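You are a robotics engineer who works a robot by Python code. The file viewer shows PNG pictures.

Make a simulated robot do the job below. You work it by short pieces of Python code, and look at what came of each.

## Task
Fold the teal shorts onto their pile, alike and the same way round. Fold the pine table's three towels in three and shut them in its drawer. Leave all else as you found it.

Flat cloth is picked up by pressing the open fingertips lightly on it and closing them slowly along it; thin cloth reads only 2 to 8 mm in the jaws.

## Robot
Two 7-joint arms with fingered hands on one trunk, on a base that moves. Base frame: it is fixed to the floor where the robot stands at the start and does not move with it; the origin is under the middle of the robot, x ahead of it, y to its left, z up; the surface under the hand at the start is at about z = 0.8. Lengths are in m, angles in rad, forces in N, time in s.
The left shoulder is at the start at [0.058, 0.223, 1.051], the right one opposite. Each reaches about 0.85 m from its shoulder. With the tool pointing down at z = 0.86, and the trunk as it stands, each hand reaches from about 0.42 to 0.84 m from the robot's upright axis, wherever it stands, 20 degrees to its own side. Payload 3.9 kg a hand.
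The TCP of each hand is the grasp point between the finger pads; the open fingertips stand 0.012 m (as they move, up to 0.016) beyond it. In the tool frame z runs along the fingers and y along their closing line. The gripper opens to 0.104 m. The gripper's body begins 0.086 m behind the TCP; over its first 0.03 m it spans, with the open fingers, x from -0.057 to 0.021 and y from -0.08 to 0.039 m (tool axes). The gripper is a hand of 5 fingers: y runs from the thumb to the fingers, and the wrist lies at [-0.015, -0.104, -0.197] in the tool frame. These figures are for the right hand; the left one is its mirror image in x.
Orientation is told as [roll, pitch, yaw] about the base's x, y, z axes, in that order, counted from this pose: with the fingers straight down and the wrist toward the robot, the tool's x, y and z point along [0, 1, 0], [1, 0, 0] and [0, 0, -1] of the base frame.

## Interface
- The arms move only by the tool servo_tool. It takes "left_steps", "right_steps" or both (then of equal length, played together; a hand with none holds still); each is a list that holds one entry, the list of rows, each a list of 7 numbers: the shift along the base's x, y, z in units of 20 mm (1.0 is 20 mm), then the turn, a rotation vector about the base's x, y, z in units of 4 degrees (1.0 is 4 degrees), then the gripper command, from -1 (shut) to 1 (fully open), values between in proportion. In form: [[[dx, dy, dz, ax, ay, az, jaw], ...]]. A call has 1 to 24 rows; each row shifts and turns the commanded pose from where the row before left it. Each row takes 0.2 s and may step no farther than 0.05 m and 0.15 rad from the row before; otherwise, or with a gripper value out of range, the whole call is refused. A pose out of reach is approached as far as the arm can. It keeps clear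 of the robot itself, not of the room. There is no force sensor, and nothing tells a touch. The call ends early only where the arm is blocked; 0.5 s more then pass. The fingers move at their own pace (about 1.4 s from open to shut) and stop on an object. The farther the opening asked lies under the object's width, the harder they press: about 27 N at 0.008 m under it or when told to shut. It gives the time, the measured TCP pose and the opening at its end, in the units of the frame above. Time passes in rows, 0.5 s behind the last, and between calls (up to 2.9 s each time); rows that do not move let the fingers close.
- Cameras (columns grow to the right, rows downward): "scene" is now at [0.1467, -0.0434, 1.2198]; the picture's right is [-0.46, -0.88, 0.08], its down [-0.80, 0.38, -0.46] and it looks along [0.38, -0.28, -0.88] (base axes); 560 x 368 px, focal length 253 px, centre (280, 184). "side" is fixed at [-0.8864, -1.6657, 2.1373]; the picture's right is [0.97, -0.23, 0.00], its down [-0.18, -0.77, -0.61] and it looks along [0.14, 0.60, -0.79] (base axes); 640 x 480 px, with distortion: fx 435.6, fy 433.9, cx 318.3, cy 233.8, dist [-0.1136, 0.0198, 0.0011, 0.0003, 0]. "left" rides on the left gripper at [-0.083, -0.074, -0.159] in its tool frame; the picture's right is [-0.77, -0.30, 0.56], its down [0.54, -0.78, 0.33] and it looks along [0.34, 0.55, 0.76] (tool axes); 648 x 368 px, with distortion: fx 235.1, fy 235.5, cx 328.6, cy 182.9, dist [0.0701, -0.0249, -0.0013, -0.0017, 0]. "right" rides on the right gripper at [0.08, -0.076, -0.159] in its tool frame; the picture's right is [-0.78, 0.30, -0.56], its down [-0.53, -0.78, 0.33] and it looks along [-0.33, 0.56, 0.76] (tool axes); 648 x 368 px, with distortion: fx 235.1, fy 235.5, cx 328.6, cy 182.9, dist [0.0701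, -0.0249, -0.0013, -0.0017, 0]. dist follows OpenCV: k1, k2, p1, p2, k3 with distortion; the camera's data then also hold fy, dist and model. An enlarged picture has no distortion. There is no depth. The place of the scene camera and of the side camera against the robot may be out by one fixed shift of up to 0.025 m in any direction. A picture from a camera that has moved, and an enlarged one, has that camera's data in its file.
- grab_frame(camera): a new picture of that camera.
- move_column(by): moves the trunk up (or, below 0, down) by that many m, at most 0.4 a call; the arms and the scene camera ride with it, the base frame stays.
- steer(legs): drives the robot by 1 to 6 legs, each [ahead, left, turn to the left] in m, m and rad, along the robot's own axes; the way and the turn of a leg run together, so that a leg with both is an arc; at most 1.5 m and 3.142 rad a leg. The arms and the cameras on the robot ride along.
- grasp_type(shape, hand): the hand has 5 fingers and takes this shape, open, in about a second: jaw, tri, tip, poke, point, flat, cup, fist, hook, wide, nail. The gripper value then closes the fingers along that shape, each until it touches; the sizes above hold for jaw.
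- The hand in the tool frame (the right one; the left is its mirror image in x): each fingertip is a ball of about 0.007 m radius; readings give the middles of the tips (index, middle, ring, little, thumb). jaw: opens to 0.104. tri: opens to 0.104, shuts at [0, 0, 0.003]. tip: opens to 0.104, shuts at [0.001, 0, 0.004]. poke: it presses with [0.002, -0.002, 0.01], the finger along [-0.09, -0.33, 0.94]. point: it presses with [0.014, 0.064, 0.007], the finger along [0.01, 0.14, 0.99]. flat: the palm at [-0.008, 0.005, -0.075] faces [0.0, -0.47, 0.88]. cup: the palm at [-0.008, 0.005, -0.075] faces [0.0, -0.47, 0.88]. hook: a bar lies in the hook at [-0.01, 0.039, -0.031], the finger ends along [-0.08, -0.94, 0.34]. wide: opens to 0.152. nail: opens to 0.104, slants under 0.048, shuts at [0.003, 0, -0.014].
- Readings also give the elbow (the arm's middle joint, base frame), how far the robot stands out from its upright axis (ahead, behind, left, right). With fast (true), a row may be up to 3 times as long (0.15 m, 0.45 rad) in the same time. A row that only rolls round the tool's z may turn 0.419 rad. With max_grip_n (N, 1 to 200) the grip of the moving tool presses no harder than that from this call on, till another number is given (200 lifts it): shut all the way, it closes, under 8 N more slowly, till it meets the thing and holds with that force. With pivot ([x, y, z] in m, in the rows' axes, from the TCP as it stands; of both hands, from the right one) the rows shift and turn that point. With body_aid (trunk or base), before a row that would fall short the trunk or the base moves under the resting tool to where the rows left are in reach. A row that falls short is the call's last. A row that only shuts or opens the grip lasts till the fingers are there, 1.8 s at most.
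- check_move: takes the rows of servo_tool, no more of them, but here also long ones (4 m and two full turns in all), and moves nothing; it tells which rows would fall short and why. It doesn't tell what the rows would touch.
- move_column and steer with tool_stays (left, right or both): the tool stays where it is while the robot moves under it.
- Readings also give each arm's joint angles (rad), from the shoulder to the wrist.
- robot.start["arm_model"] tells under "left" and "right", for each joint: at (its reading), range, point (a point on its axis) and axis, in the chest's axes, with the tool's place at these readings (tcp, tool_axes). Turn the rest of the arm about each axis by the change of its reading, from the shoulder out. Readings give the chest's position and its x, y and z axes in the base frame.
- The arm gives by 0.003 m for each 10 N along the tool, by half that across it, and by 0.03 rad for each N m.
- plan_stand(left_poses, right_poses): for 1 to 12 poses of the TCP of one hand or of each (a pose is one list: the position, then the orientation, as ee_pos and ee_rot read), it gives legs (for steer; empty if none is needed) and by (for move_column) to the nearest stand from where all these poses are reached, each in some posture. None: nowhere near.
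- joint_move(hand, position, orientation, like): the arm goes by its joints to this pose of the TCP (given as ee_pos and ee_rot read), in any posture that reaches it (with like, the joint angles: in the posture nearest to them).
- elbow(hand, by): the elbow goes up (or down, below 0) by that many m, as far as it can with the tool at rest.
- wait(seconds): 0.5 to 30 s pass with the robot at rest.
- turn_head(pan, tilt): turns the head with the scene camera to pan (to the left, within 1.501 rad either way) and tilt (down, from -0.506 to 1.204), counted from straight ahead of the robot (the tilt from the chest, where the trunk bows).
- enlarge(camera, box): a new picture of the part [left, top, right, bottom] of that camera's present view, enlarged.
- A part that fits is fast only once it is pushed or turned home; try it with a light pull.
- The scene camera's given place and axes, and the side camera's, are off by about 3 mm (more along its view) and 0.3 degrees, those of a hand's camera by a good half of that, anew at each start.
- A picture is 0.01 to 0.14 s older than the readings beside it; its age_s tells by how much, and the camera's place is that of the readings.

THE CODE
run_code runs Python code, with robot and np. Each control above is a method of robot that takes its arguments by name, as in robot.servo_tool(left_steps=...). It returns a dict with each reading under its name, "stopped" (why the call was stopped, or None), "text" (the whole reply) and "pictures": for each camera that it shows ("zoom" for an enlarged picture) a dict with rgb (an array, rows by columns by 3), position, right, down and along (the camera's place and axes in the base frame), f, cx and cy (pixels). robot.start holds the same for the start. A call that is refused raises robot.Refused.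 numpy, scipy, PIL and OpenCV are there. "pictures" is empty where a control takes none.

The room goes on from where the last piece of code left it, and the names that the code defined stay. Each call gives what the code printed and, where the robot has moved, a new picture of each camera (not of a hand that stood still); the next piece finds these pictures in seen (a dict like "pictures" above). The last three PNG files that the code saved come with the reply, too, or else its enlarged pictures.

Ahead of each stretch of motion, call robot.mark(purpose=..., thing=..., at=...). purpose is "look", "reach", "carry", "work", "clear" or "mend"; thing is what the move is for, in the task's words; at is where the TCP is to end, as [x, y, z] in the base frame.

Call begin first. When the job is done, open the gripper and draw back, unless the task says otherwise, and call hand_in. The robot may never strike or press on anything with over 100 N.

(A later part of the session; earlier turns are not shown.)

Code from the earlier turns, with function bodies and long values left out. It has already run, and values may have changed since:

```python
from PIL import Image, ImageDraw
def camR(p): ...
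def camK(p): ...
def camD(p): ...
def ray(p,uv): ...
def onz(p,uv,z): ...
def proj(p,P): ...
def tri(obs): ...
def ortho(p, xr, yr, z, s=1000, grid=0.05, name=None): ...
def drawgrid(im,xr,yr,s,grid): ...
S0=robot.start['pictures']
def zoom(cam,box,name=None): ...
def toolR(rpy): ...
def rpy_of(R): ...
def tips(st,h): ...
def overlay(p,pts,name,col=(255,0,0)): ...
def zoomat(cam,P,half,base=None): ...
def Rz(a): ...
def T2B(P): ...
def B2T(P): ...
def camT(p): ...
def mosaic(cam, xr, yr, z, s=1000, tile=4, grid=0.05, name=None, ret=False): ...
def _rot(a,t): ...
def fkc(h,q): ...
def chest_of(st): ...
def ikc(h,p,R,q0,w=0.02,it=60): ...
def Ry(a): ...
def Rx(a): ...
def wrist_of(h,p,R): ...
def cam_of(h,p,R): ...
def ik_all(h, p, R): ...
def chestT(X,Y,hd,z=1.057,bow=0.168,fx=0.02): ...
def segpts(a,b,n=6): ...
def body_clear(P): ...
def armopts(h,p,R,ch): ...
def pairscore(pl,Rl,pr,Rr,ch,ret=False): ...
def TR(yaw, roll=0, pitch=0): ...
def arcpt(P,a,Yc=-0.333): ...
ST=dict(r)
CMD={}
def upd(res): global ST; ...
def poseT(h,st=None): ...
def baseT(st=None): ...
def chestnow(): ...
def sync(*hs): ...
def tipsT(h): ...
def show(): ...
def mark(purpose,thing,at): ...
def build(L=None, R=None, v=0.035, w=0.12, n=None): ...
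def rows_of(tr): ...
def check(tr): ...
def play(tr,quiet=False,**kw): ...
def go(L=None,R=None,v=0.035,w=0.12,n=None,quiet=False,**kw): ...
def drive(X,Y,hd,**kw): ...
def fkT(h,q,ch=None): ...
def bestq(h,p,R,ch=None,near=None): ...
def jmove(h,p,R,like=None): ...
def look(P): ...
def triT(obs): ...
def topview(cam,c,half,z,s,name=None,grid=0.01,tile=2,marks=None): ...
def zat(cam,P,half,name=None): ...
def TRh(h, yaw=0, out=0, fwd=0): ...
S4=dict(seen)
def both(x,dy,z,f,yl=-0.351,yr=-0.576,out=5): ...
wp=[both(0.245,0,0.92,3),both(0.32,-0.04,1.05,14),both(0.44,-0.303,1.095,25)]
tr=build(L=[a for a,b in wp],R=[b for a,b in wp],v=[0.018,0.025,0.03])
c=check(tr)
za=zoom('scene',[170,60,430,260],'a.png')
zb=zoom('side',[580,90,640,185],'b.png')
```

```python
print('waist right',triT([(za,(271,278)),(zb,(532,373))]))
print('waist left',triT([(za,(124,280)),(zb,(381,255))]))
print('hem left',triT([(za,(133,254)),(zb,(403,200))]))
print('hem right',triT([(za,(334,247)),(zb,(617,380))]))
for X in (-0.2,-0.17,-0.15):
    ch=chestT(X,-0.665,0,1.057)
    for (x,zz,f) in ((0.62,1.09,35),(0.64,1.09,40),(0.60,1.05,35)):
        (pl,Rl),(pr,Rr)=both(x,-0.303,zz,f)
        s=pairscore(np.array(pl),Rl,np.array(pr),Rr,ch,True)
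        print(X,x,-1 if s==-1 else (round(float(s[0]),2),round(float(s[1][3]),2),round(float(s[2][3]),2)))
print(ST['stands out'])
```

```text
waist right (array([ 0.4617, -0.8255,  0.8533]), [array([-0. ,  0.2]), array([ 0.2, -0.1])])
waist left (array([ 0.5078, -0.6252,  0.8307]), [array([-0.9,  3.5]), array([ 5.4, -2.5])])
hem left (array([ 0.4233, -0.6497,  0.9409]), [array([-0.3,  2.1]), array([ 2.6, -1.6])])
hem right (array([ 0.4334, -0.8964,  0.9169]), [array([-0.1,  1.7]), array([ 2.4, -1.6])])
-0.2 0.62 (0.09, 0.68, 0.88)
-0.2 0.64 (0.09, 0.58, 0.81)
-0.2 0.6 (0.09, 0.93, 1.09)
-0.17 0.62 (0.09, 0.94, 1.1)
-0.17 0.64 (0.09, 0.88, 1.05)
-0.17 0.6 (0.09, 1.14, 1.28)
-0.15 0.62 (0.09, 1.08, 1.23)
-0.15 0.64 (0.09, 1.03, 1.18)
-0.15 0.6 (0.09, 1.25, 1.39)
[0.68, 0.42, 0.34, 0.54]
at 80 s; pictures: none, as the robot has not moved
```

```python
wp=[both(0.612,-0.303,1.098,33),both(0.588,-0.303,1.058,33),both(0.54,-0.303,1.005,35)]
tr=build(L=[a for a,b in wp],R=[b for a,b in wp],v=[0.022,0.012,0.015])
c=check(tr)
if 'fall short' not in c['text']:
    mark('carry','teal shorts',wp[-1][1][0]);play(tr)
    za=zoom('scene',[180,100,400,270],'a.png');zb=zoom('side',[580,90,640,185],'b.png');
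```

```text
check: every row is in reach
left fingertips at the last pose, as now bent (base frame): [[0.918, -0.453, 1.01], [0.914, -0.438, 1.008], [0.907, -0.423, 1.007], [0.9, -0.406, 1.018], [0.9, -0.453, 1.003]]
right fingertips at the last pose, as now bent (base frame): [[0.956, -0.662, 1.012], [0.959, -0.68, 1.009], [0.958, -0.697, 1.009], [0.957, -0.713, 1.018], [0.939, -0.671, 1.005]]
left [ 0.5397 -0.6542  1.0053] [ -5.1 -35.1  -5. ] w 0.0072 err [-0.0003 -0.0002  0.0003] q [1.459, 0.194, -0.934, 1.365, 0.262, -1.11, 0.873] elb [ 0.17 -0.39  0.97]
right [ 0.5399 -0.8797  1.0053] [  4.8 -35.1   5.2] w 0.01 err [-0.0001 -0.0007  0.0003] q [1.628, 0.784, -1.225, 1.504, 0.702, -0.778, 0.855] elb [ 0.11 -1.1   1.03]
base -0.201 -0.66 0.6 chest [-0.177 -0.662  1.058] bow 0.169 t 84.7 stopped None
at 85 s; pictures: scene, right, left, side, a.png, b.png
```

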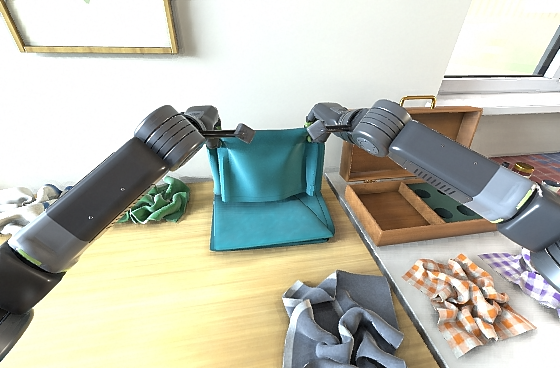

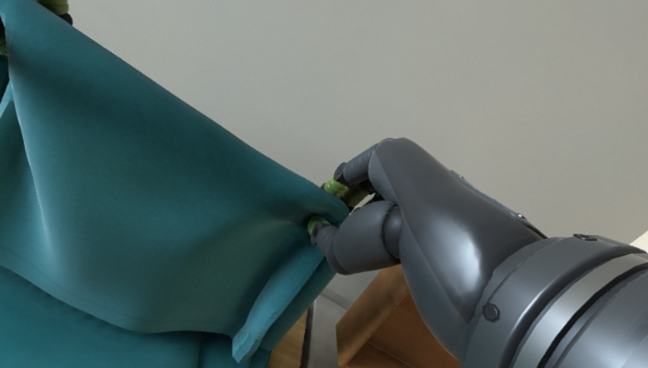

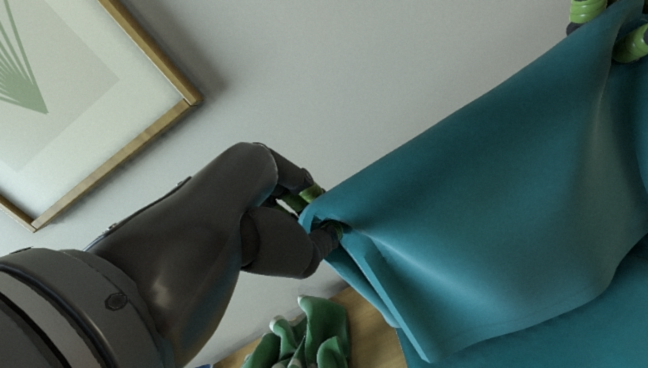

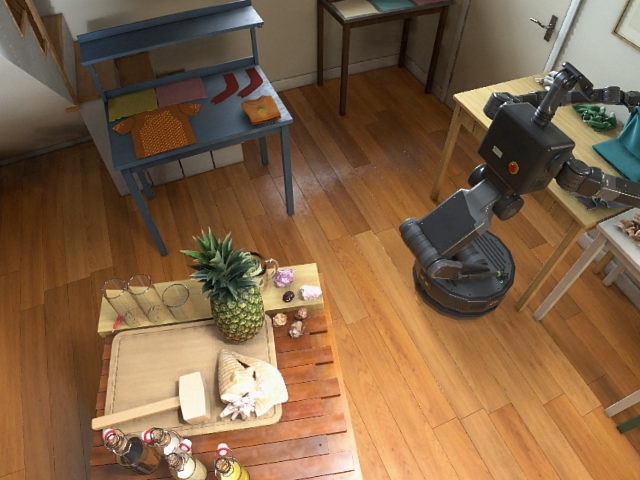

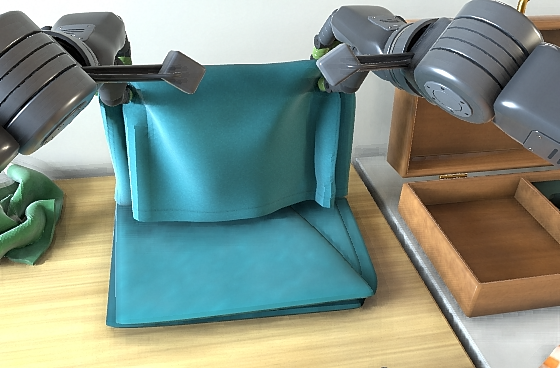

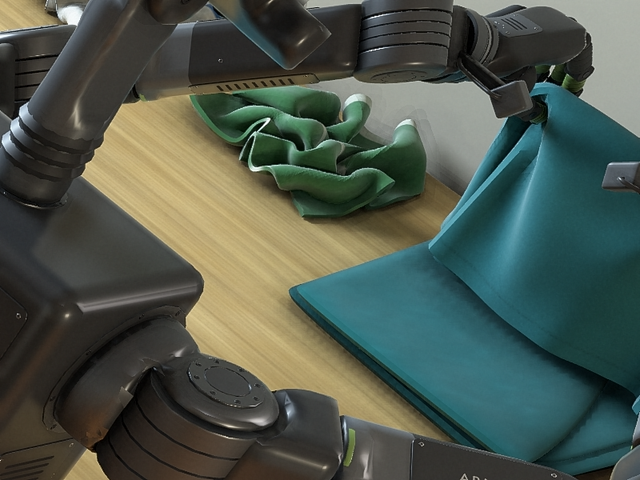

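```python
print('hem left',triT([(za,(133,219)),(zb,(429,250))]))
zl=zoom('left',[340,260,520,366],'a.png');zr=zoom('right',[150,270,330,368],'b.png');zc=zoom('scene',[200,150,340,240],'c.png')
```

```text
hem left (array([ 0.544 , -0.6438,  0.8386]), [array([-0.4,  2.6]), array([ 3.3, -1.9])])
at 85 s; pictures: a.png, b.png, c.png
```

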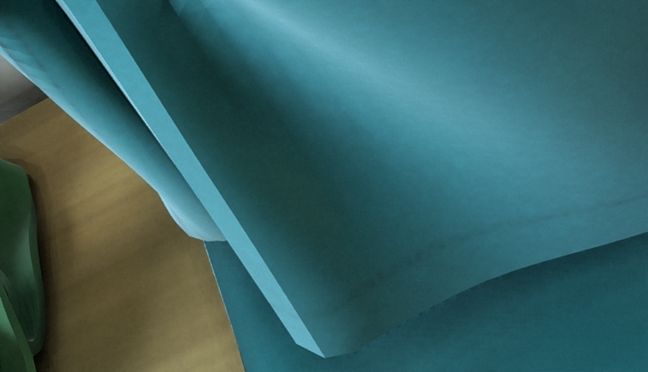

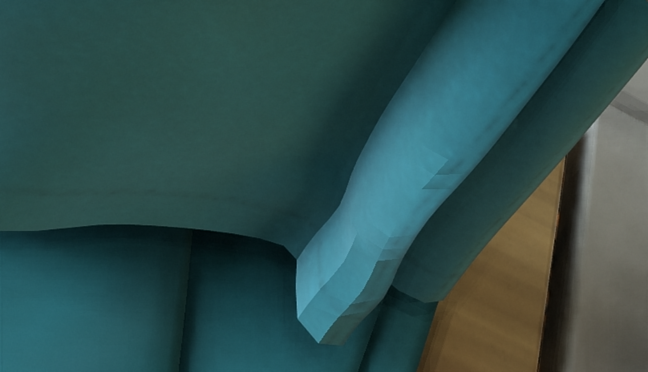

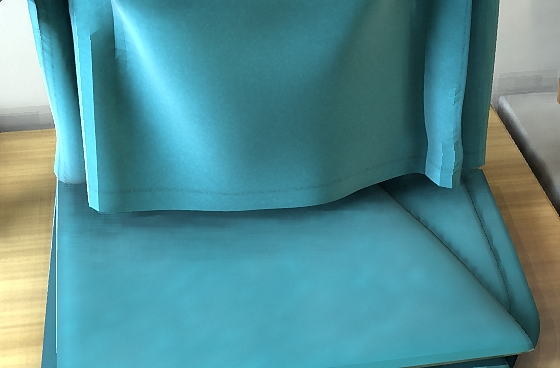

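```python
wp=[both(0.555,-0.303,1.025,35),both(0.598,-0.303,1.025,35),both(0.588,-0.303,1.002,37),both(0.55,-0.303,0.978,38),both(0.49,-0.303,0.925,40)]
tr=build(L=[a for a,b in wp],R=[b for a,b in wp],v=[0.015,0.015,0.01,0.013,0.015])
c=check(tr)
if 'fall short' not in c['text']:
    mark('carry','teal shorts',wp[-1][1][0]);play(tr)
    za=zoom('scene',[180,130,380,270],'a.png');zb=zoom('side',[580,100,640,190],'b.png');
```

```text
check: every row is in reach
left fingertips at the last pose, as now bent (base frame): [[0.869, -0.462, 0.933], [0.864, -0.447, 0.929], [0.857, -0.432, 0.928], [0.85, -0.415, 0.938], [0.852, -0.462, 0.924]]
right fingertips at the last pose, as now bent (base frame): [[0.906, -0.671, 0.933], [0.909, -0.689, 0.931], [0.909, -0.706, 0.929], [0.906, -0.723, 0.938], [0.89, -0.679, 0.926]]
left [ 0.4894 -0.6536  0.9256] [ -4.9 -40.2  -5.2] w 0.0072 err [-0.0006  0.0004  0.0006] q [1.216, 0.291, -0.995, 1.644, -0.016, -1.103, 1.049] elb [ 0.14 -0.36  0.9 ]
right [ 0.4896 -0.8794  0.926 ] [  5.  -40.1   4.9] w 0.0097 err [-0.0004 -0.0004  0.001 ] q [1.326, 0.908, -1.143, 1.777, 0.281, -0.738, 1.157] elb [ 0.06 -1.13  0.97]
base -0.201 -0.66 0.6 chest [-0.177 -0.662  1.057] bow 0.169 t 89.2 stopped None
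at 89 s; pictures: scene, right, left, side, a.png, b.png
```

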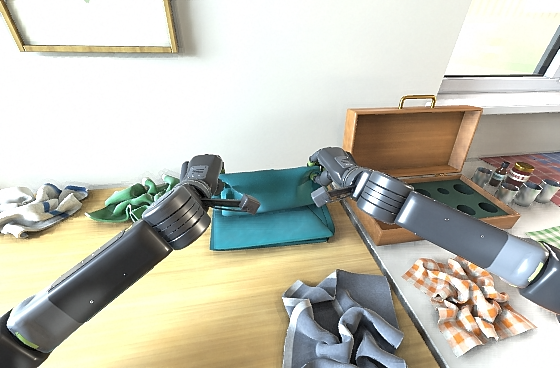

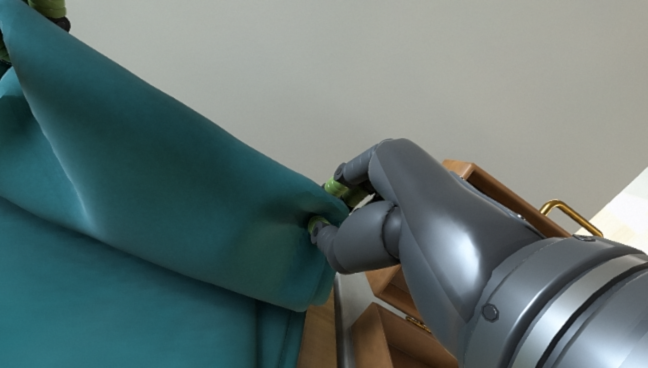

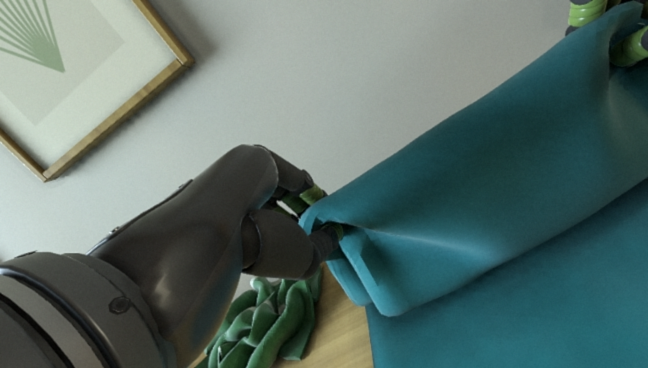

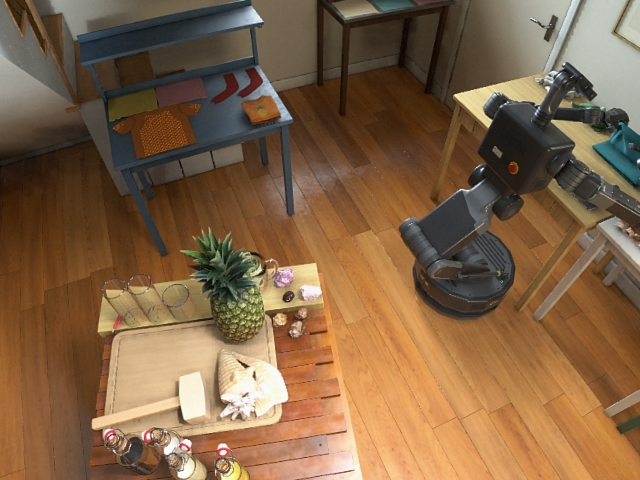

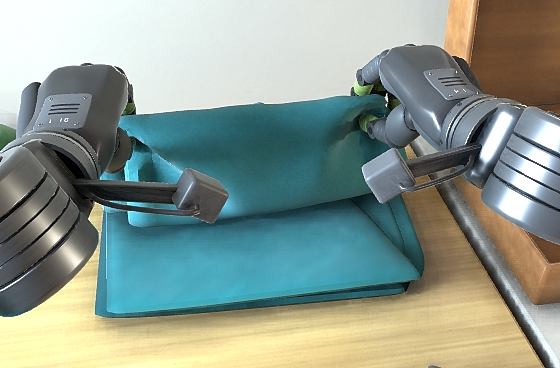

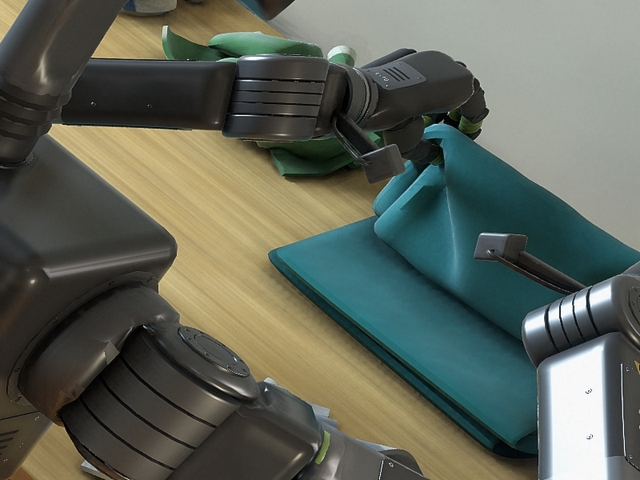

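```python
wp=[both(0.45,-0.303,0.888,40),both(0.410,-0.303,0.860,40)]
mark('carry','teal shorts',wp[-1][1][0])
upd(robot.elbow(hand='left',by=0.08));show()
tr=build(L=[a for a,b in wp],R=[b for a,b in wp],v=[0.015,0.012])
c=check(tr)
if 'fall short' not in c['text']:
    play(tr)
    za=zoom('scene',[180,140,380,280],'a.png');zb=zoom('side',[580,110,640,190],'b.png');
    mosaic('scene',(0.3,0.75),(-1.0,-0.55),0.845,s=1800,name='c.png',tile=3)
```

```text
left [ 0.4896 -0.654   0.926 ] [ -5.  -40.2  -5.2] w 0.0072 err [-0.0004 -0.      0.001 ] q [1.501, 0.398, -1.388, 1.641, 0.093, -1.089, 1.401] elb [ 0.16 -0.33  0.98]
right [ 0.4898 -0.8792  0.9256] [  5.  -40.    4.9] w 0.0097 err [-0.0002 -0.0002  0.0006] q [1.325, 0.908, -1.145, 1.775, 0.283, -0.737, 1.157] elb [ 0.06 -1.13  0.97]
base -0.201 -0.66 0.6 chest [-0.177 -0.662  1.057] bow 0.168 t 90.7 stopped None
check: every row is in reach
left fingertips at the last pose, as now bent (base frame): [[0.79, -0.476, 0.867], [0.785, -0.461, 0.864], [0.779, -0.446, 0.863], [0.771, -0.429, 0.873], [0.773, -0.476, 0.859]]
right fingertips at the last pose, as now bent (base frame): [[0.828, -0.685, 0.869], [0.83, -0.703, 0.866], [0.83, -0.72, 0.864], [0.827, -0.737, 0.873], [0.811, -0.693, 0.861]]
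left [ 0.409  -0.6532  0.8604] [ -4.9 -40.2  -5.2] w 0.0072 err [-0.001   0.0008  0.0004] q [1.342, 0.468, -1.463, 1.904, -0.113, -1.262, 1.522] elb [ 0.14 -0.31  0.94]
right [ 0.4093 -0.8794  0.861 ] [  5.1 -40.    4.8] w 0.0096 err [-0.0007 -0.0004  0.001 ] q [1.059, 1.044, -1.107, 2.042, -0.014, -0.796, 1.384] elb [ 0.01 -1.16  0.94]
base -0.201 -0.66 0.6 chest [-0.178 -0.662  1.057] bow 0.168 t 92.8 stopped None
at 93 s; pictures: scene, right, left, side, a.png, b.png, c.png
```

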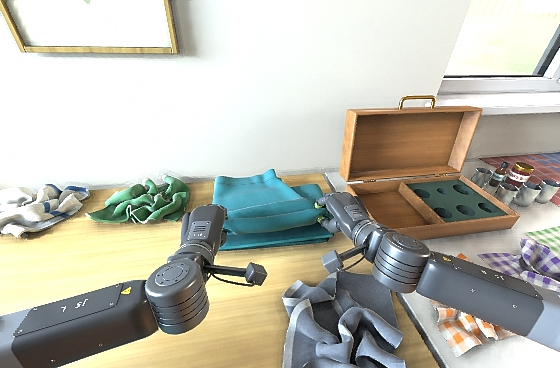

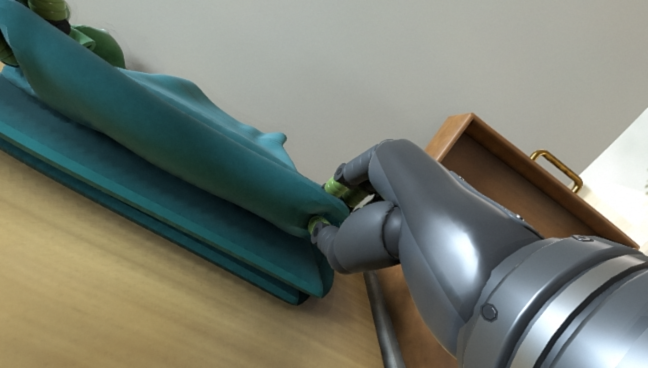

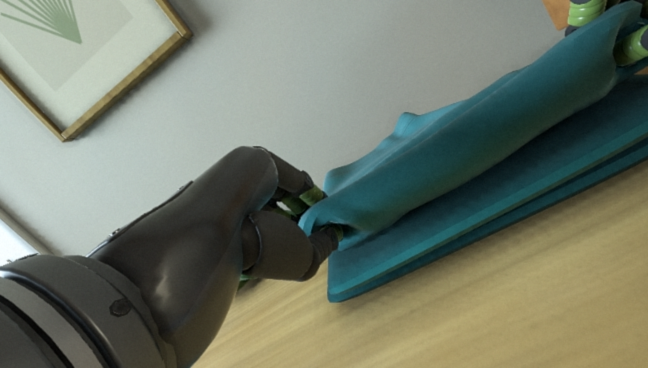

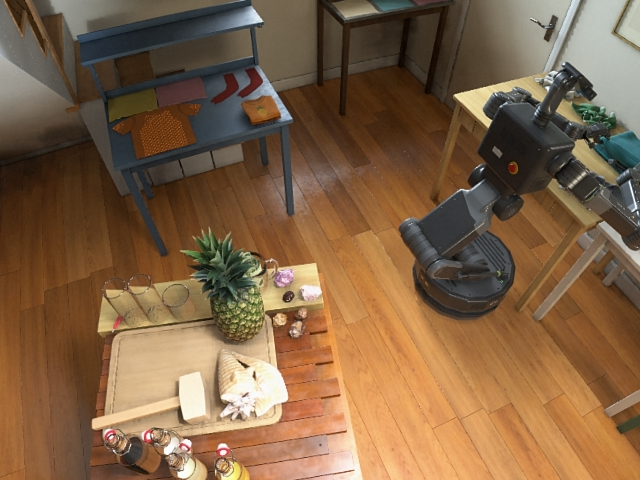

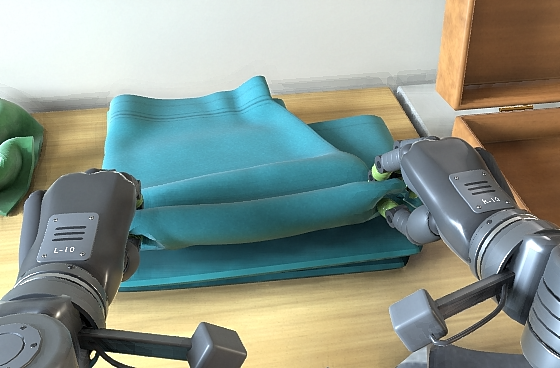

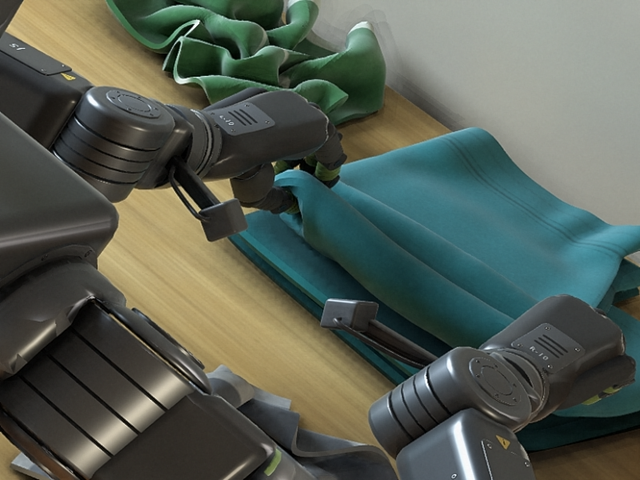

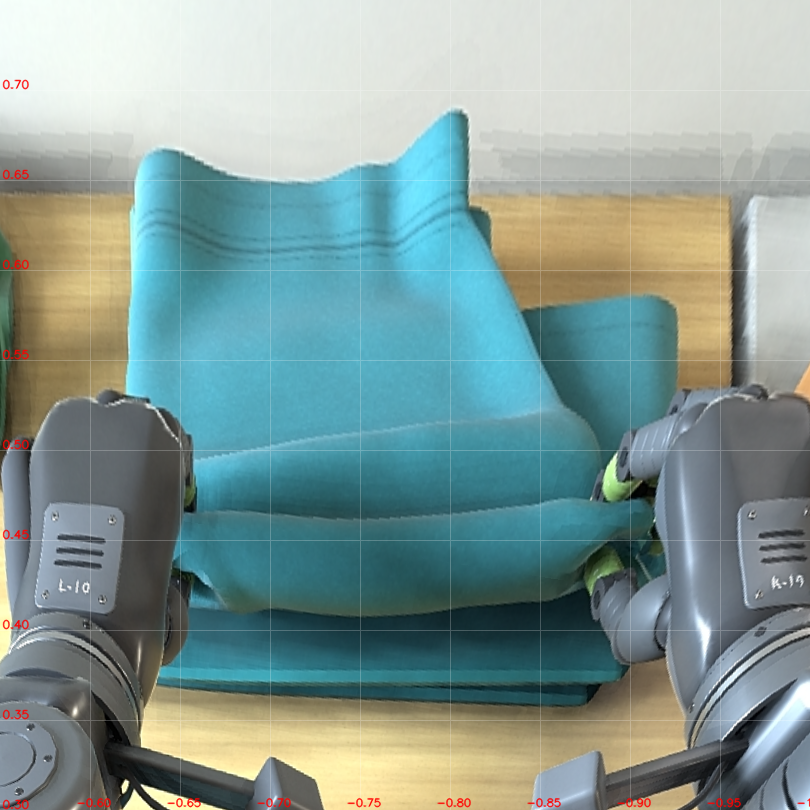

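```python
wp=[both(0.390,-0.303,0.858,46)]
mark('carry','teal shorts',wp[-1][1][0])
go(L=[a for a,b in wp],R=[b for a,b in wp],v=0.008,w=0.04)
za=zoom('scene',[180,140,380,280],'a.png');zb=zoom('side',[580,110,640,190],'b.png');
```

```text
left [ 0.3903 -0.6534  0.8575] [ -5.2 -46.2  -4.9] w 0.0072 err [ 0.0003  0.0006 -0.0005] q [1.288, 0.48, -1.51, 1.962, -0.304, -1.307, 1.592] elb [ 0.13 -0.3   0.92]
right [ 0.389  -0.879   0.8592] [  5.1 -45.8   4.8] w 0.0093 err [-0.001   0.      0.0012] q [0.918, 1.072, -1.052, 2.11, -0.264, -0.794, 1.525] elb [-0.01 -1.16  0.93]
base -0.201 -0.66 0.6 chest [-0.178 -0.662  1.058] bow 0.167 t 95.1 stopped None
at 95 s; pictures: scene, right, left, side, a.png, b.png
```

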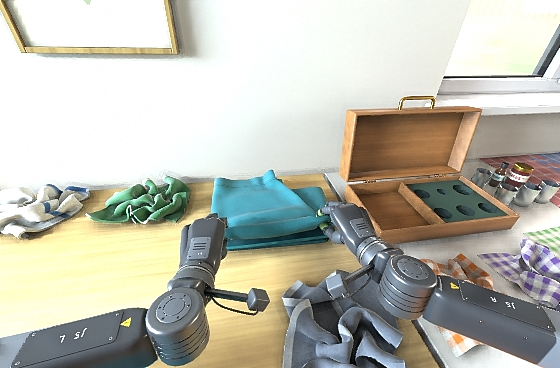

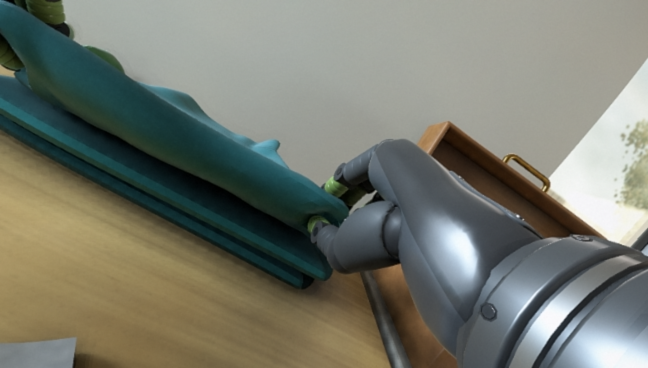

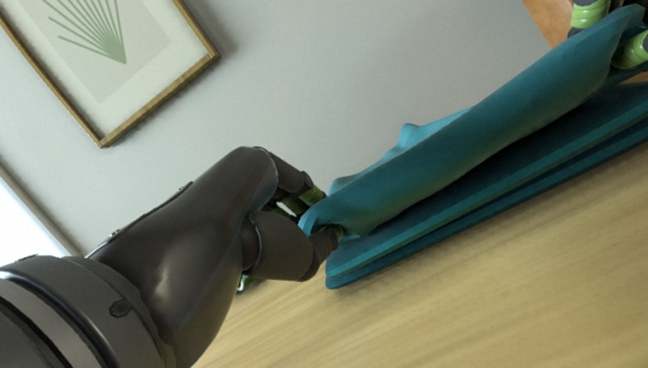

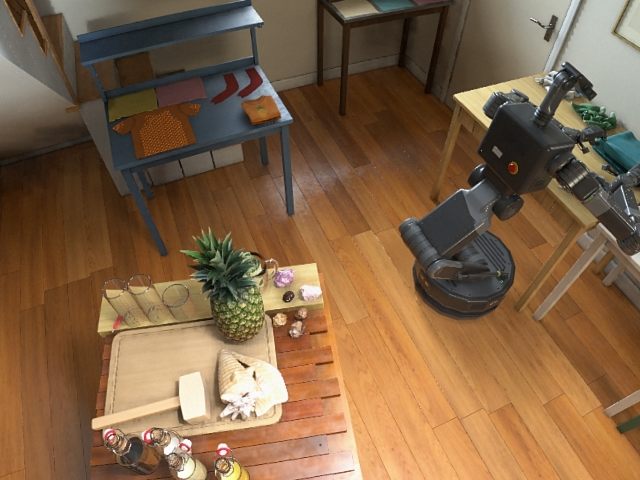

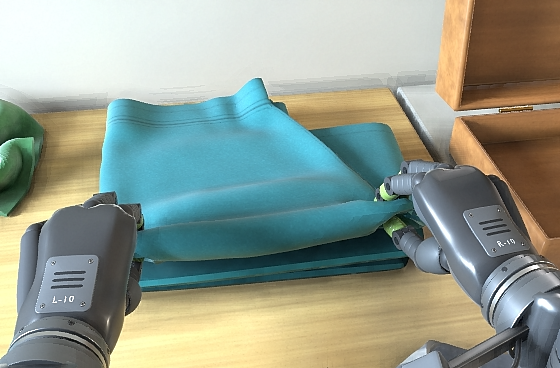

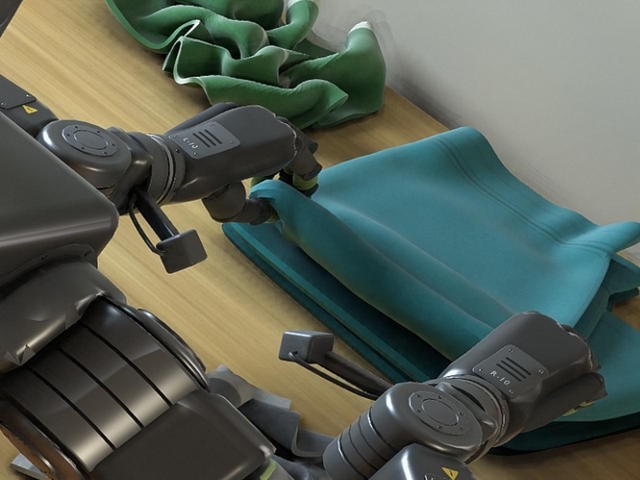

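```python
wp=[both(0.386,-0.303,0.866,42),both(0.355,-0.303,0.89,32),both(0.30,-0.303,0.96,10)]
L=[(a[0],a[1],g) for (a,b),g in zip(wp,(0.085,0.09,0.09))];R=[(b[0],b[1],g) for (a,b),g in zip(wp,(0.085,0.09,0.09))]
L[-1]=([0.30,-0.58,0.96],TRh('left',-5,5,10),0.09);R[-1]=([0.30,-0.93,0.96],TRh('right',15,5,10),0.09)
tr=build(L=L,R=R,v=[0.02,0.015,0.03]);c=check(tr)
if 'fall short' not in c['text']:
    mark('clear','teal shorts',R[-1][0]);play(tr)
    za=zoom('scene',[180,140,380,280],'a.png');zb=zoom('side',[580,110,640,190],'b.png');
    mosaic('scene',(0.3,0.75),(-1.0,-0.55),0.845,s=1800,name='c.png',tile=3)
```

```text
check: every row is in reach
left fingertips at the last pose, as now bent (base frame): [[0.671, -0.423, 0.958], [0.664, -0.408, 0.957], [0.657, -0.392, 0.959], [0.656, -0.376, 0.971], [0.651, -0.423, 0.96]]
right fingertips at the last pose, as now bent (base frame): [[0.728, -0.752, 0.959], [0.732, -0.769, 0.958], [0.734, -0.787, 0.959], [0.739, -0.801, 0.97], [0.712, -0.764, 0.961]]
left [ 0.3003 -0.5795  0.9602] [ -4.8 -10.1  -5.1] w 0.0925 err [0.0003 0.0005 0.0002] q [1.592, 0.635, -1.1, 2.164, 0.887, -1.669, 1.25] elb [ 0.13 -0.26  1.02]
right [ 0.2991 -0.9307  0.9606] [ 5.1 -9.8 15. ] w 0.0903 err [-0.0009 -0.0007  0.0006] q [1.531, 1.297, -1.03, 2.119, 1.33, -1.155, 0.613] elb [-0.03 -1.19  1.04]
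base -0.201 -0.66 0.6 chest [-0.178 -0.662  1.057] bow 0.168 t 98.3 stopped None
at 98 s; pictures: scene, right, left, side, a.png, b.png, c.png
```

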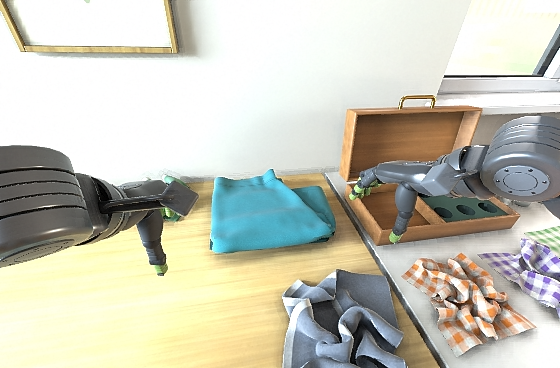

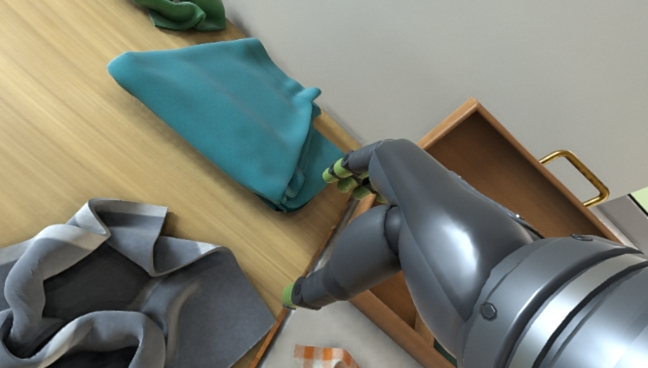

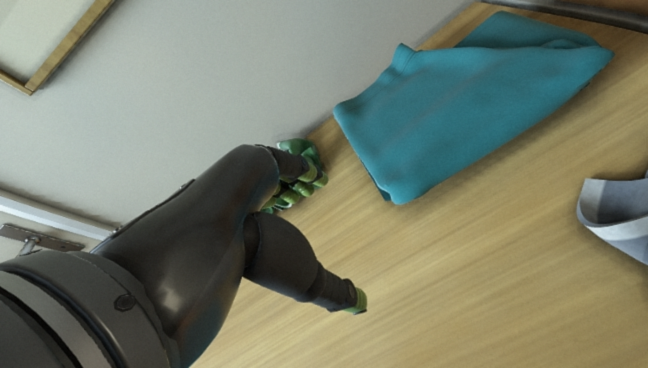

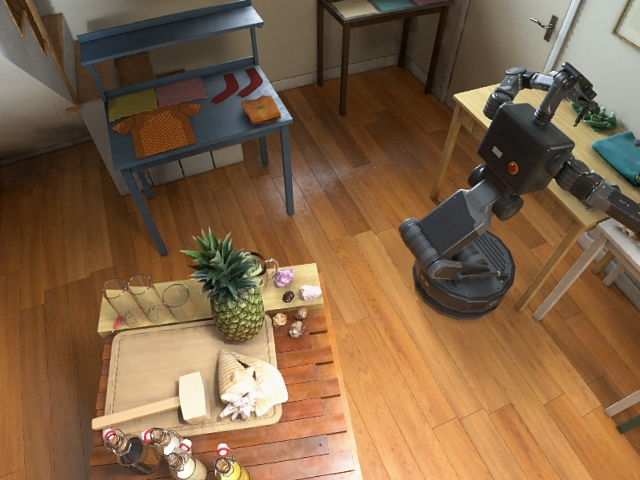

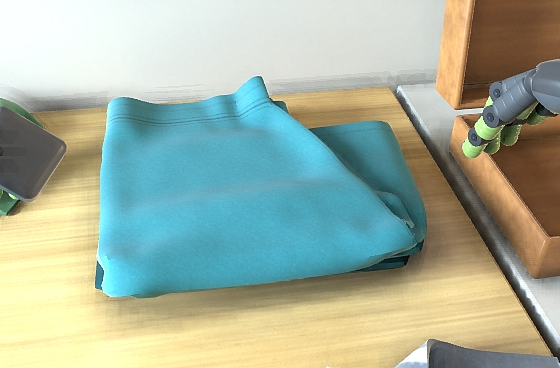

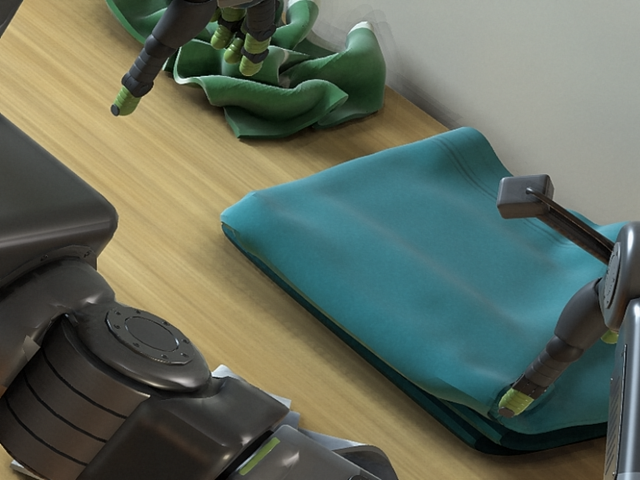

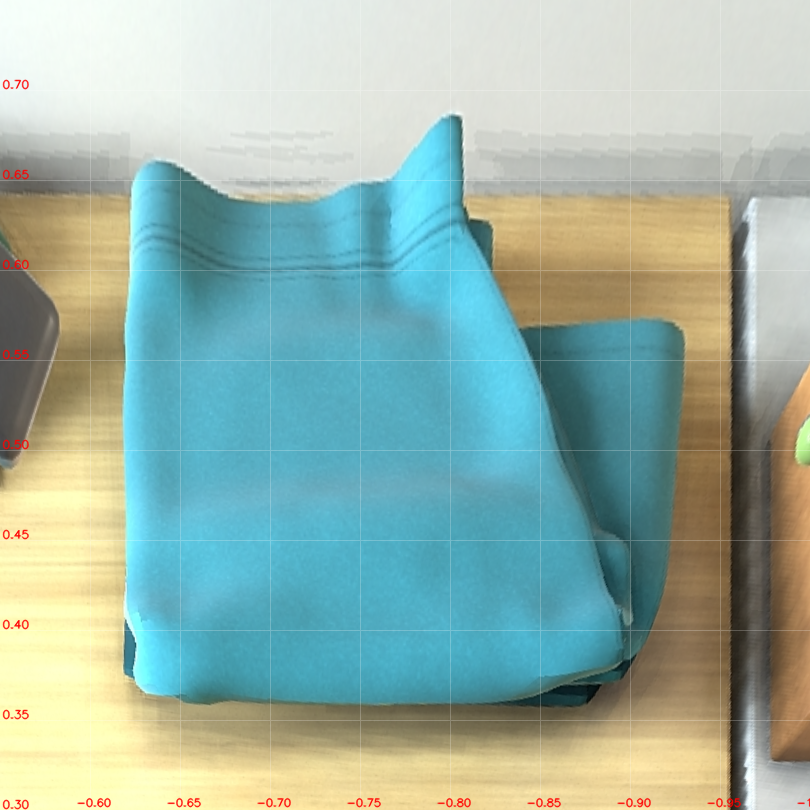

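```python
S6=dict(seen)
zr=zoom('right',[240,60,370,220],'a.png');zl=zoom('left',[330,20,470,110],'b.png')
print('corner',triT([(S6['right'],(319,88)),(S6['left'],(401,43)),(za,(260,76))]))
print('waist left',triT([(S6['right'],(257,38)),(S6['left'],(336,105)),(za,(118,97))]))
zc=zoom('scene',[245,160,305,200],'c.png')
```

```text
corner (array([ 0.6195, -0.7939,  0.8795]), [array([ 1. , -0.9]), array([-0.9, -0.8]), array([0.5, 4.2])])
waist left (array([ 0.6266, -0.6396,  0.8609]), [array([ 0.9, -1.4]), array([-1.7,  0.2]), array([3.1, 4.1])])
at 98 s; pictures: a.png, b.png, c.png
```

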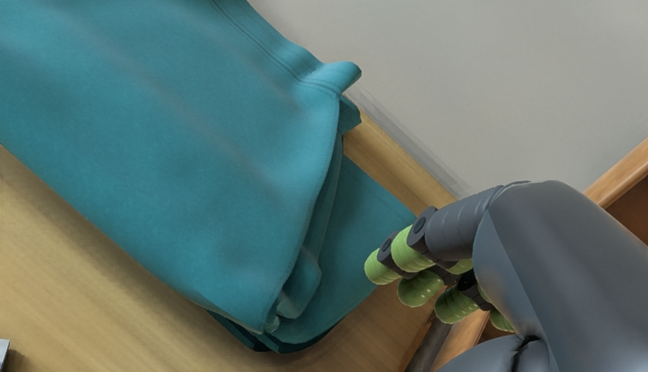

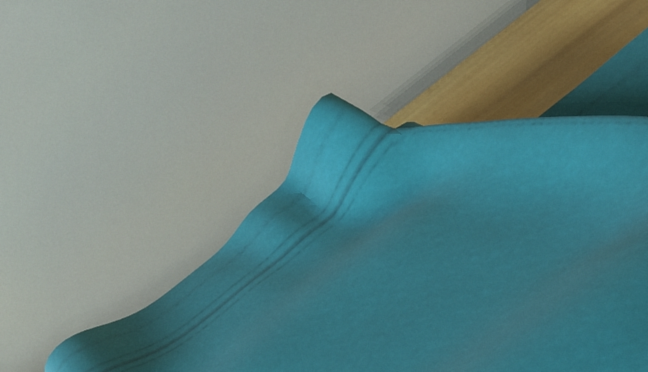

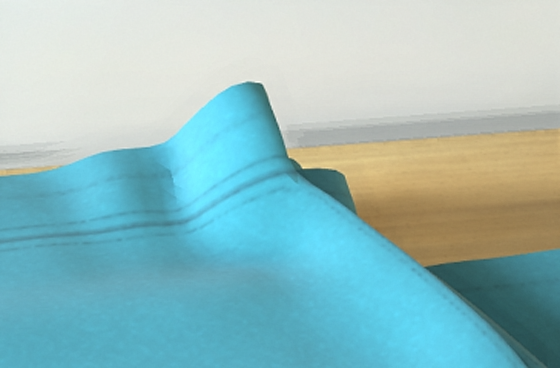

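```python
mark('look','grey towel',CMD['right'][0])
look([0.2,-0.78,0.8])
base=robot.grab_frame(camera='scene')['pictures']['scene']
ga=zat('scene',[0.18,-0.85,0.82],115,'a.png')
gb=zoom('right',[0,180,300,368],'b.png')
mosaic('scene',(0.0,0.36),(-1.02,-0.68),0.82,s=2600,name='c.png',tile=4);
```

```text
at 100 s; pictures: scene, side, a.png, b.png, c.png
```

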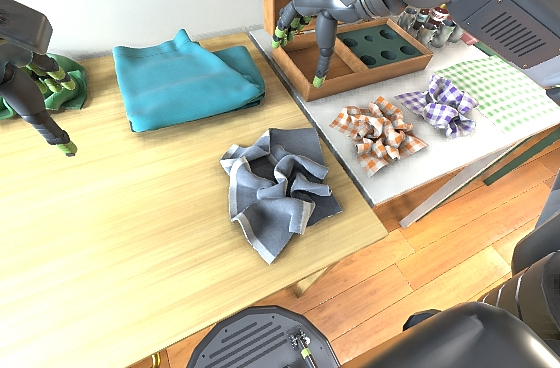

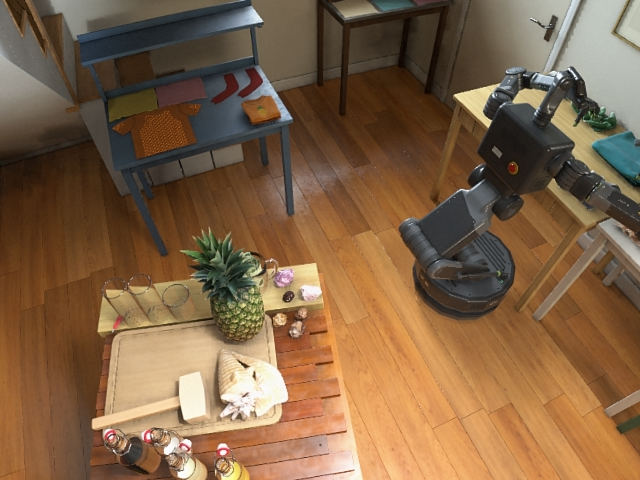

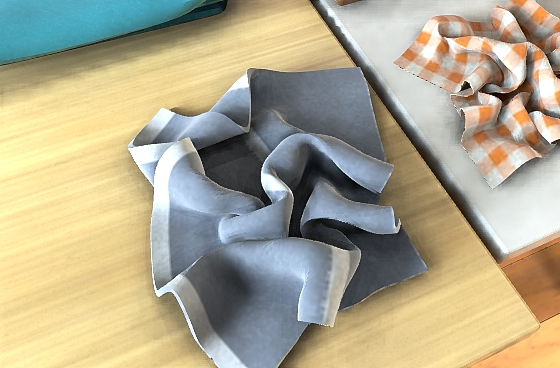

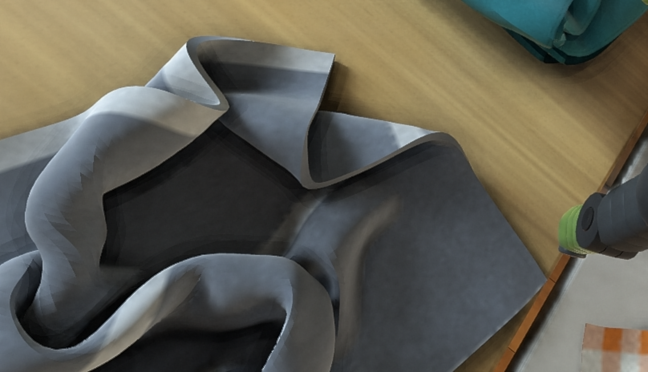

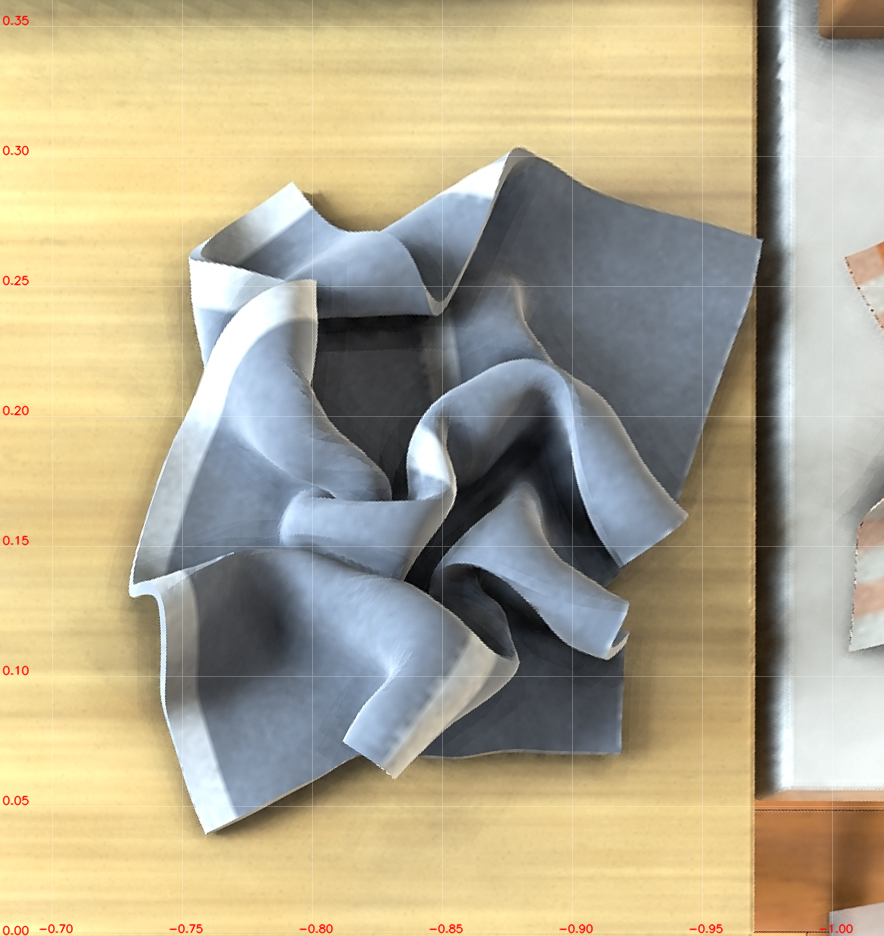

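```python
for n,u,v in [('C4',(163,108),(335,54)),('left fold',(130,147),(190,40)),('far loop',(246,132),(312,187)),('peak',(250,70),(445,133)),('C3',(360,68),(546,277)),('stripe loop',(188,139),(226,108))]:
    print(n,triT([(ga,u),(gb,v)]))
gs=zs0=None
for n,uv in [('C1',(222,372)),('C2',(427,270)),('C3',(360,68))]: print(n,onz(camT(ga),uv,0.804))
gc=zoom('scene',[215,185,350,274],'a.png')
gd=zoom('left',[540,150,648,280],'b.png')
Image.fromarray(S4['right']['rgb']).save('c.png')
```

```text
C4 (array([ 0.2958, -0.7962,  0.8093]), [array([2. , 1.4]), array([ 0.7, -3.5])])
left fold (array([ 0.2518, -0.7551,  0.828 ]), [array([3.4, 2.3]), array([ 1.4, -6.4])])
far loop (array([ 0.2363, -0.8474,  0.8218]), [array([2.2, 1. ]), array([ 0.3, -4.2])])
peak (array([ 0.2932, -0.8761,  0.8279]), [array([1.3, 0.7]), array([ 0.2, -2.3])])
C3 (array([ 0.2711, -0.9759,  0.8144]), [array([-0.8, -0.2]), array([0.3, 1.4])])
stripe loop (array([ 0.2366, -0.7969,  0.8371]), [array([2. , 1.2]), array([ 0.7, -3.9])])
C1 [ 0.0678 -0.7516  0.804 ]
C2 [ 0.0748 -0.9259  0.804 ]
C3 [ 0.2786 -0.9833  0.804 ]
at 100 s; pictures: a.png, b.png, c.png
```

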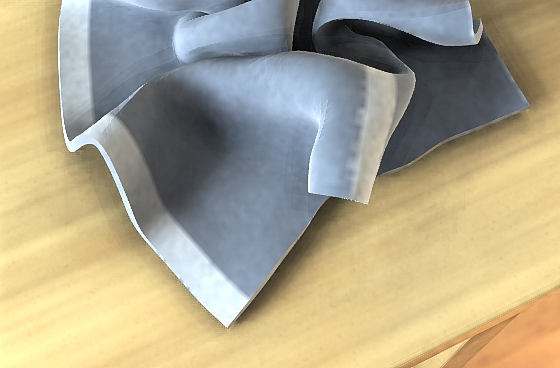

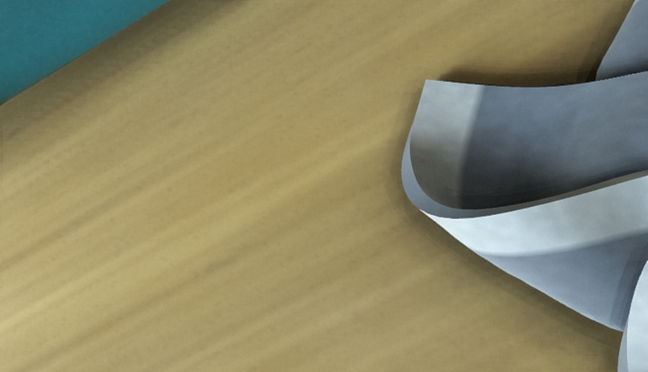

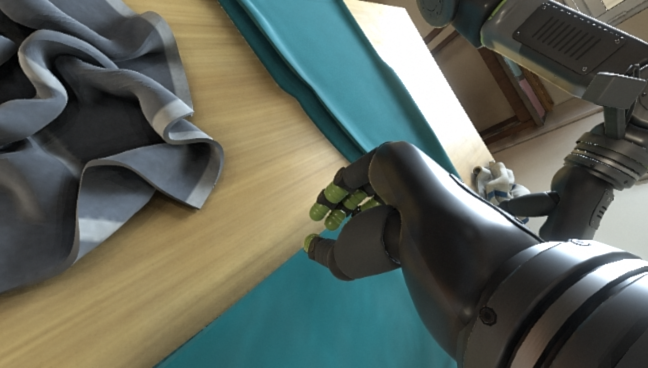

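```python
sd=camT(S0['side'])
for n,uv,z in [('slat table corner',(325,300),0.75),('slat table r',(360,478),0.75),('board',(317,264),0.8),('board',(317,264),0.7),('blue leg',(290,213),0),('blue leg2',(164,253),0),('brown leg',(343,113),0)]:
    print(n,onz(sd,uv,z).round(2))
C1=onz(camT(gc),(229,328),0.805);C2=onz(camT(gc),(529,107),0.805);print(C1,C2)
def ps(pl,Rl,pr,Rr,ch):
    s=pairscore(np.array(pl,float),Rl,np.array(pr,float),Rr,ch,True)
    return -1 if s==-1 else (round(float(s[0]),2),round(float(s[1][3]),2),round(float(s[2][3]),2))
def TP(yaw,fwd=0): return Ry(-np.radians(fwd))@TR(yaw)
for z in (1.057,1.16):
  for X in (-0.36,-0.42):
    ch=chestT(X,-0.80,0,z)
    print(z,X,[ps([x,-0.69,zz],TP(-50,f),[x,-0.91,zz],TP(70,f),ch) for x,zz,f in ((0.08,0.81,0),(0.15,1.1,15),(0.15,1.26,30),(0.07,1.24,20),(0.07,1.24,40),(0.33,0.96,0),(0.2,0.83,10))])
```

```text
slat table corner [-1.11 -0.84  0.75]
slat table r [-1.25 -1.41  0.75]
board [-1.09 -0.71  0.8 ]
board [-1.06 -0.65  0.7 ]
blue leg [-0.89  0.21  0.  ]
blue leg2 [-1.71  0.22  0.  ]
brown leg [-0.12  1.03  0.  ]
[ 0.0419 -0.7616  0.805 ] [ 0.0742 -0.9258  0.805 ]
1.057 -0.36 [(0.34, 2.17, 2.04), (0.6, 1.84, 1.7), (0.53, 1.6, 1.45), (0.49, 1.74, 1.62), (0.33, 2.03, 1.9), (0.36, 0.88, 0.51), (0.6, 1.83, 1.69)]
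1.057 -0.42 [(0.57, 1.94, 1.8), (0.55, 1.61, 1.45), (0.48, 1.4, 1.21), (0.53, 1.57, 1.42), (0.57, 1.88, 1.74), -1, (0.56, 1.57, 1.4)]
1.16 -0.36 [(0.45, 2.06, 1.94), (0.49, 2.02, 1.89), (0.6, 1.92, 1.78), (0.42, 2.06, 1.95), (0.19, 2.33, 2.21), (0.4, 0.96, 0.64), (0.6, 1.74, 1.61)]
1.16 -0.42 [(0.6, 1.84, 1.7), (0.6, 1.79, 1.64), (0.57, 1.71, 1.56), (0.6, 1.89, 1.75), (0.35, 2.16, 2.04), -1, (0.55, 1.47, 1.31)]
at 100 s; pictures: none, as the robot has not moved
```

```python
mark('reach','grey towel, near-left corner',[0.078,-0.776,0.85])
drive(-0.37,-0.80,0)
u=np.array([np.cos(np.radians(-22)),np.sin(np.radians(-22)),0])
G1=C1+u*0.042;G1[2]=0.85;print(G1)
tr=build(L=[(G1,TR(-22),0.05)],R=[([0.09,-1.0,0.92],TR(60),0.05)]);c=check(tr)
if 'fall short' not in c['text']:
    play(tr);look([0.15,-0.82,0.8])
    topview('left',(0.09,-0.78),0.09,0.805,3800,marks=tipsT('left'),grid=0.02,name='a.png')
```

```text
left [ 0.13   -0.7232  0.9603] [ -4.9 -10.2  -5.7] w 0.0925 err [0. 0. 0.] q [1.59, 0.637, -1.098, 2.168, 0.887, -1.665, 1.251] elb [-0.04 -0.4   1.02]
right [ 0.1251 -1.0744  0.9612] [ 5.1 -9.9 14.3] w 0.0903 err [0. 0. 0.] q [1.531, 1.297, -1.03, 2.121, 1.328, -1.154, 0.614] elb [-0.21 -1.33  1.04]
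base -0.371 -0.797 -0.6 chest [-0.349 -0.801  1.057] bow 0.167 t 101.7 stopped None
[ 0.0809 -0.7774  0.85  ]
check: every row is in reach
left fingertips at the last pose, as now bent (base frame): [[0.523, -0.67, 0.845], [0.526, -0.653, 0.845], [0.53, -0.636, 0.849], [0.533, -0.622, 0.865], [0.421, -0.642, 0.846]]
right fingertips at the last pose, as now bent (base frame): [[0.534, -0.82, 0.915], [0.55, -0.825, 0.915], [0.566, -0.83, 0.918], [0.58, -0.836, 0.936], [0.504, -0.92, 0.916]]
left [ 0.0816 -0.7763  0.8493] [ -0.    0.1 -22.1] w 0.0503 err [ 0.0008  0.001  -0.0007] q [1.452, 0.532, -1.278, 2.166, 0.848, -1.562, 1.126] elb [-0.03 -0.43  0.97]
right [ 0.0915 -0.999   0.9188] [-0.   0.1 60.1] w 0.0496 err [ 0.0015  0.001  -0.0012] q [1.494, 1.079, -1.044, 1.997, 1.695, -1.264, -0.164] elb [-0.15 -1.3   1.02]
base -0.371 -0.797 -0.6 chest [-0.348 -0.8    1.057] bow 0.168 t 104.2 stopped None
at 105 s; pictures: scene, right, left, side, a.png
```

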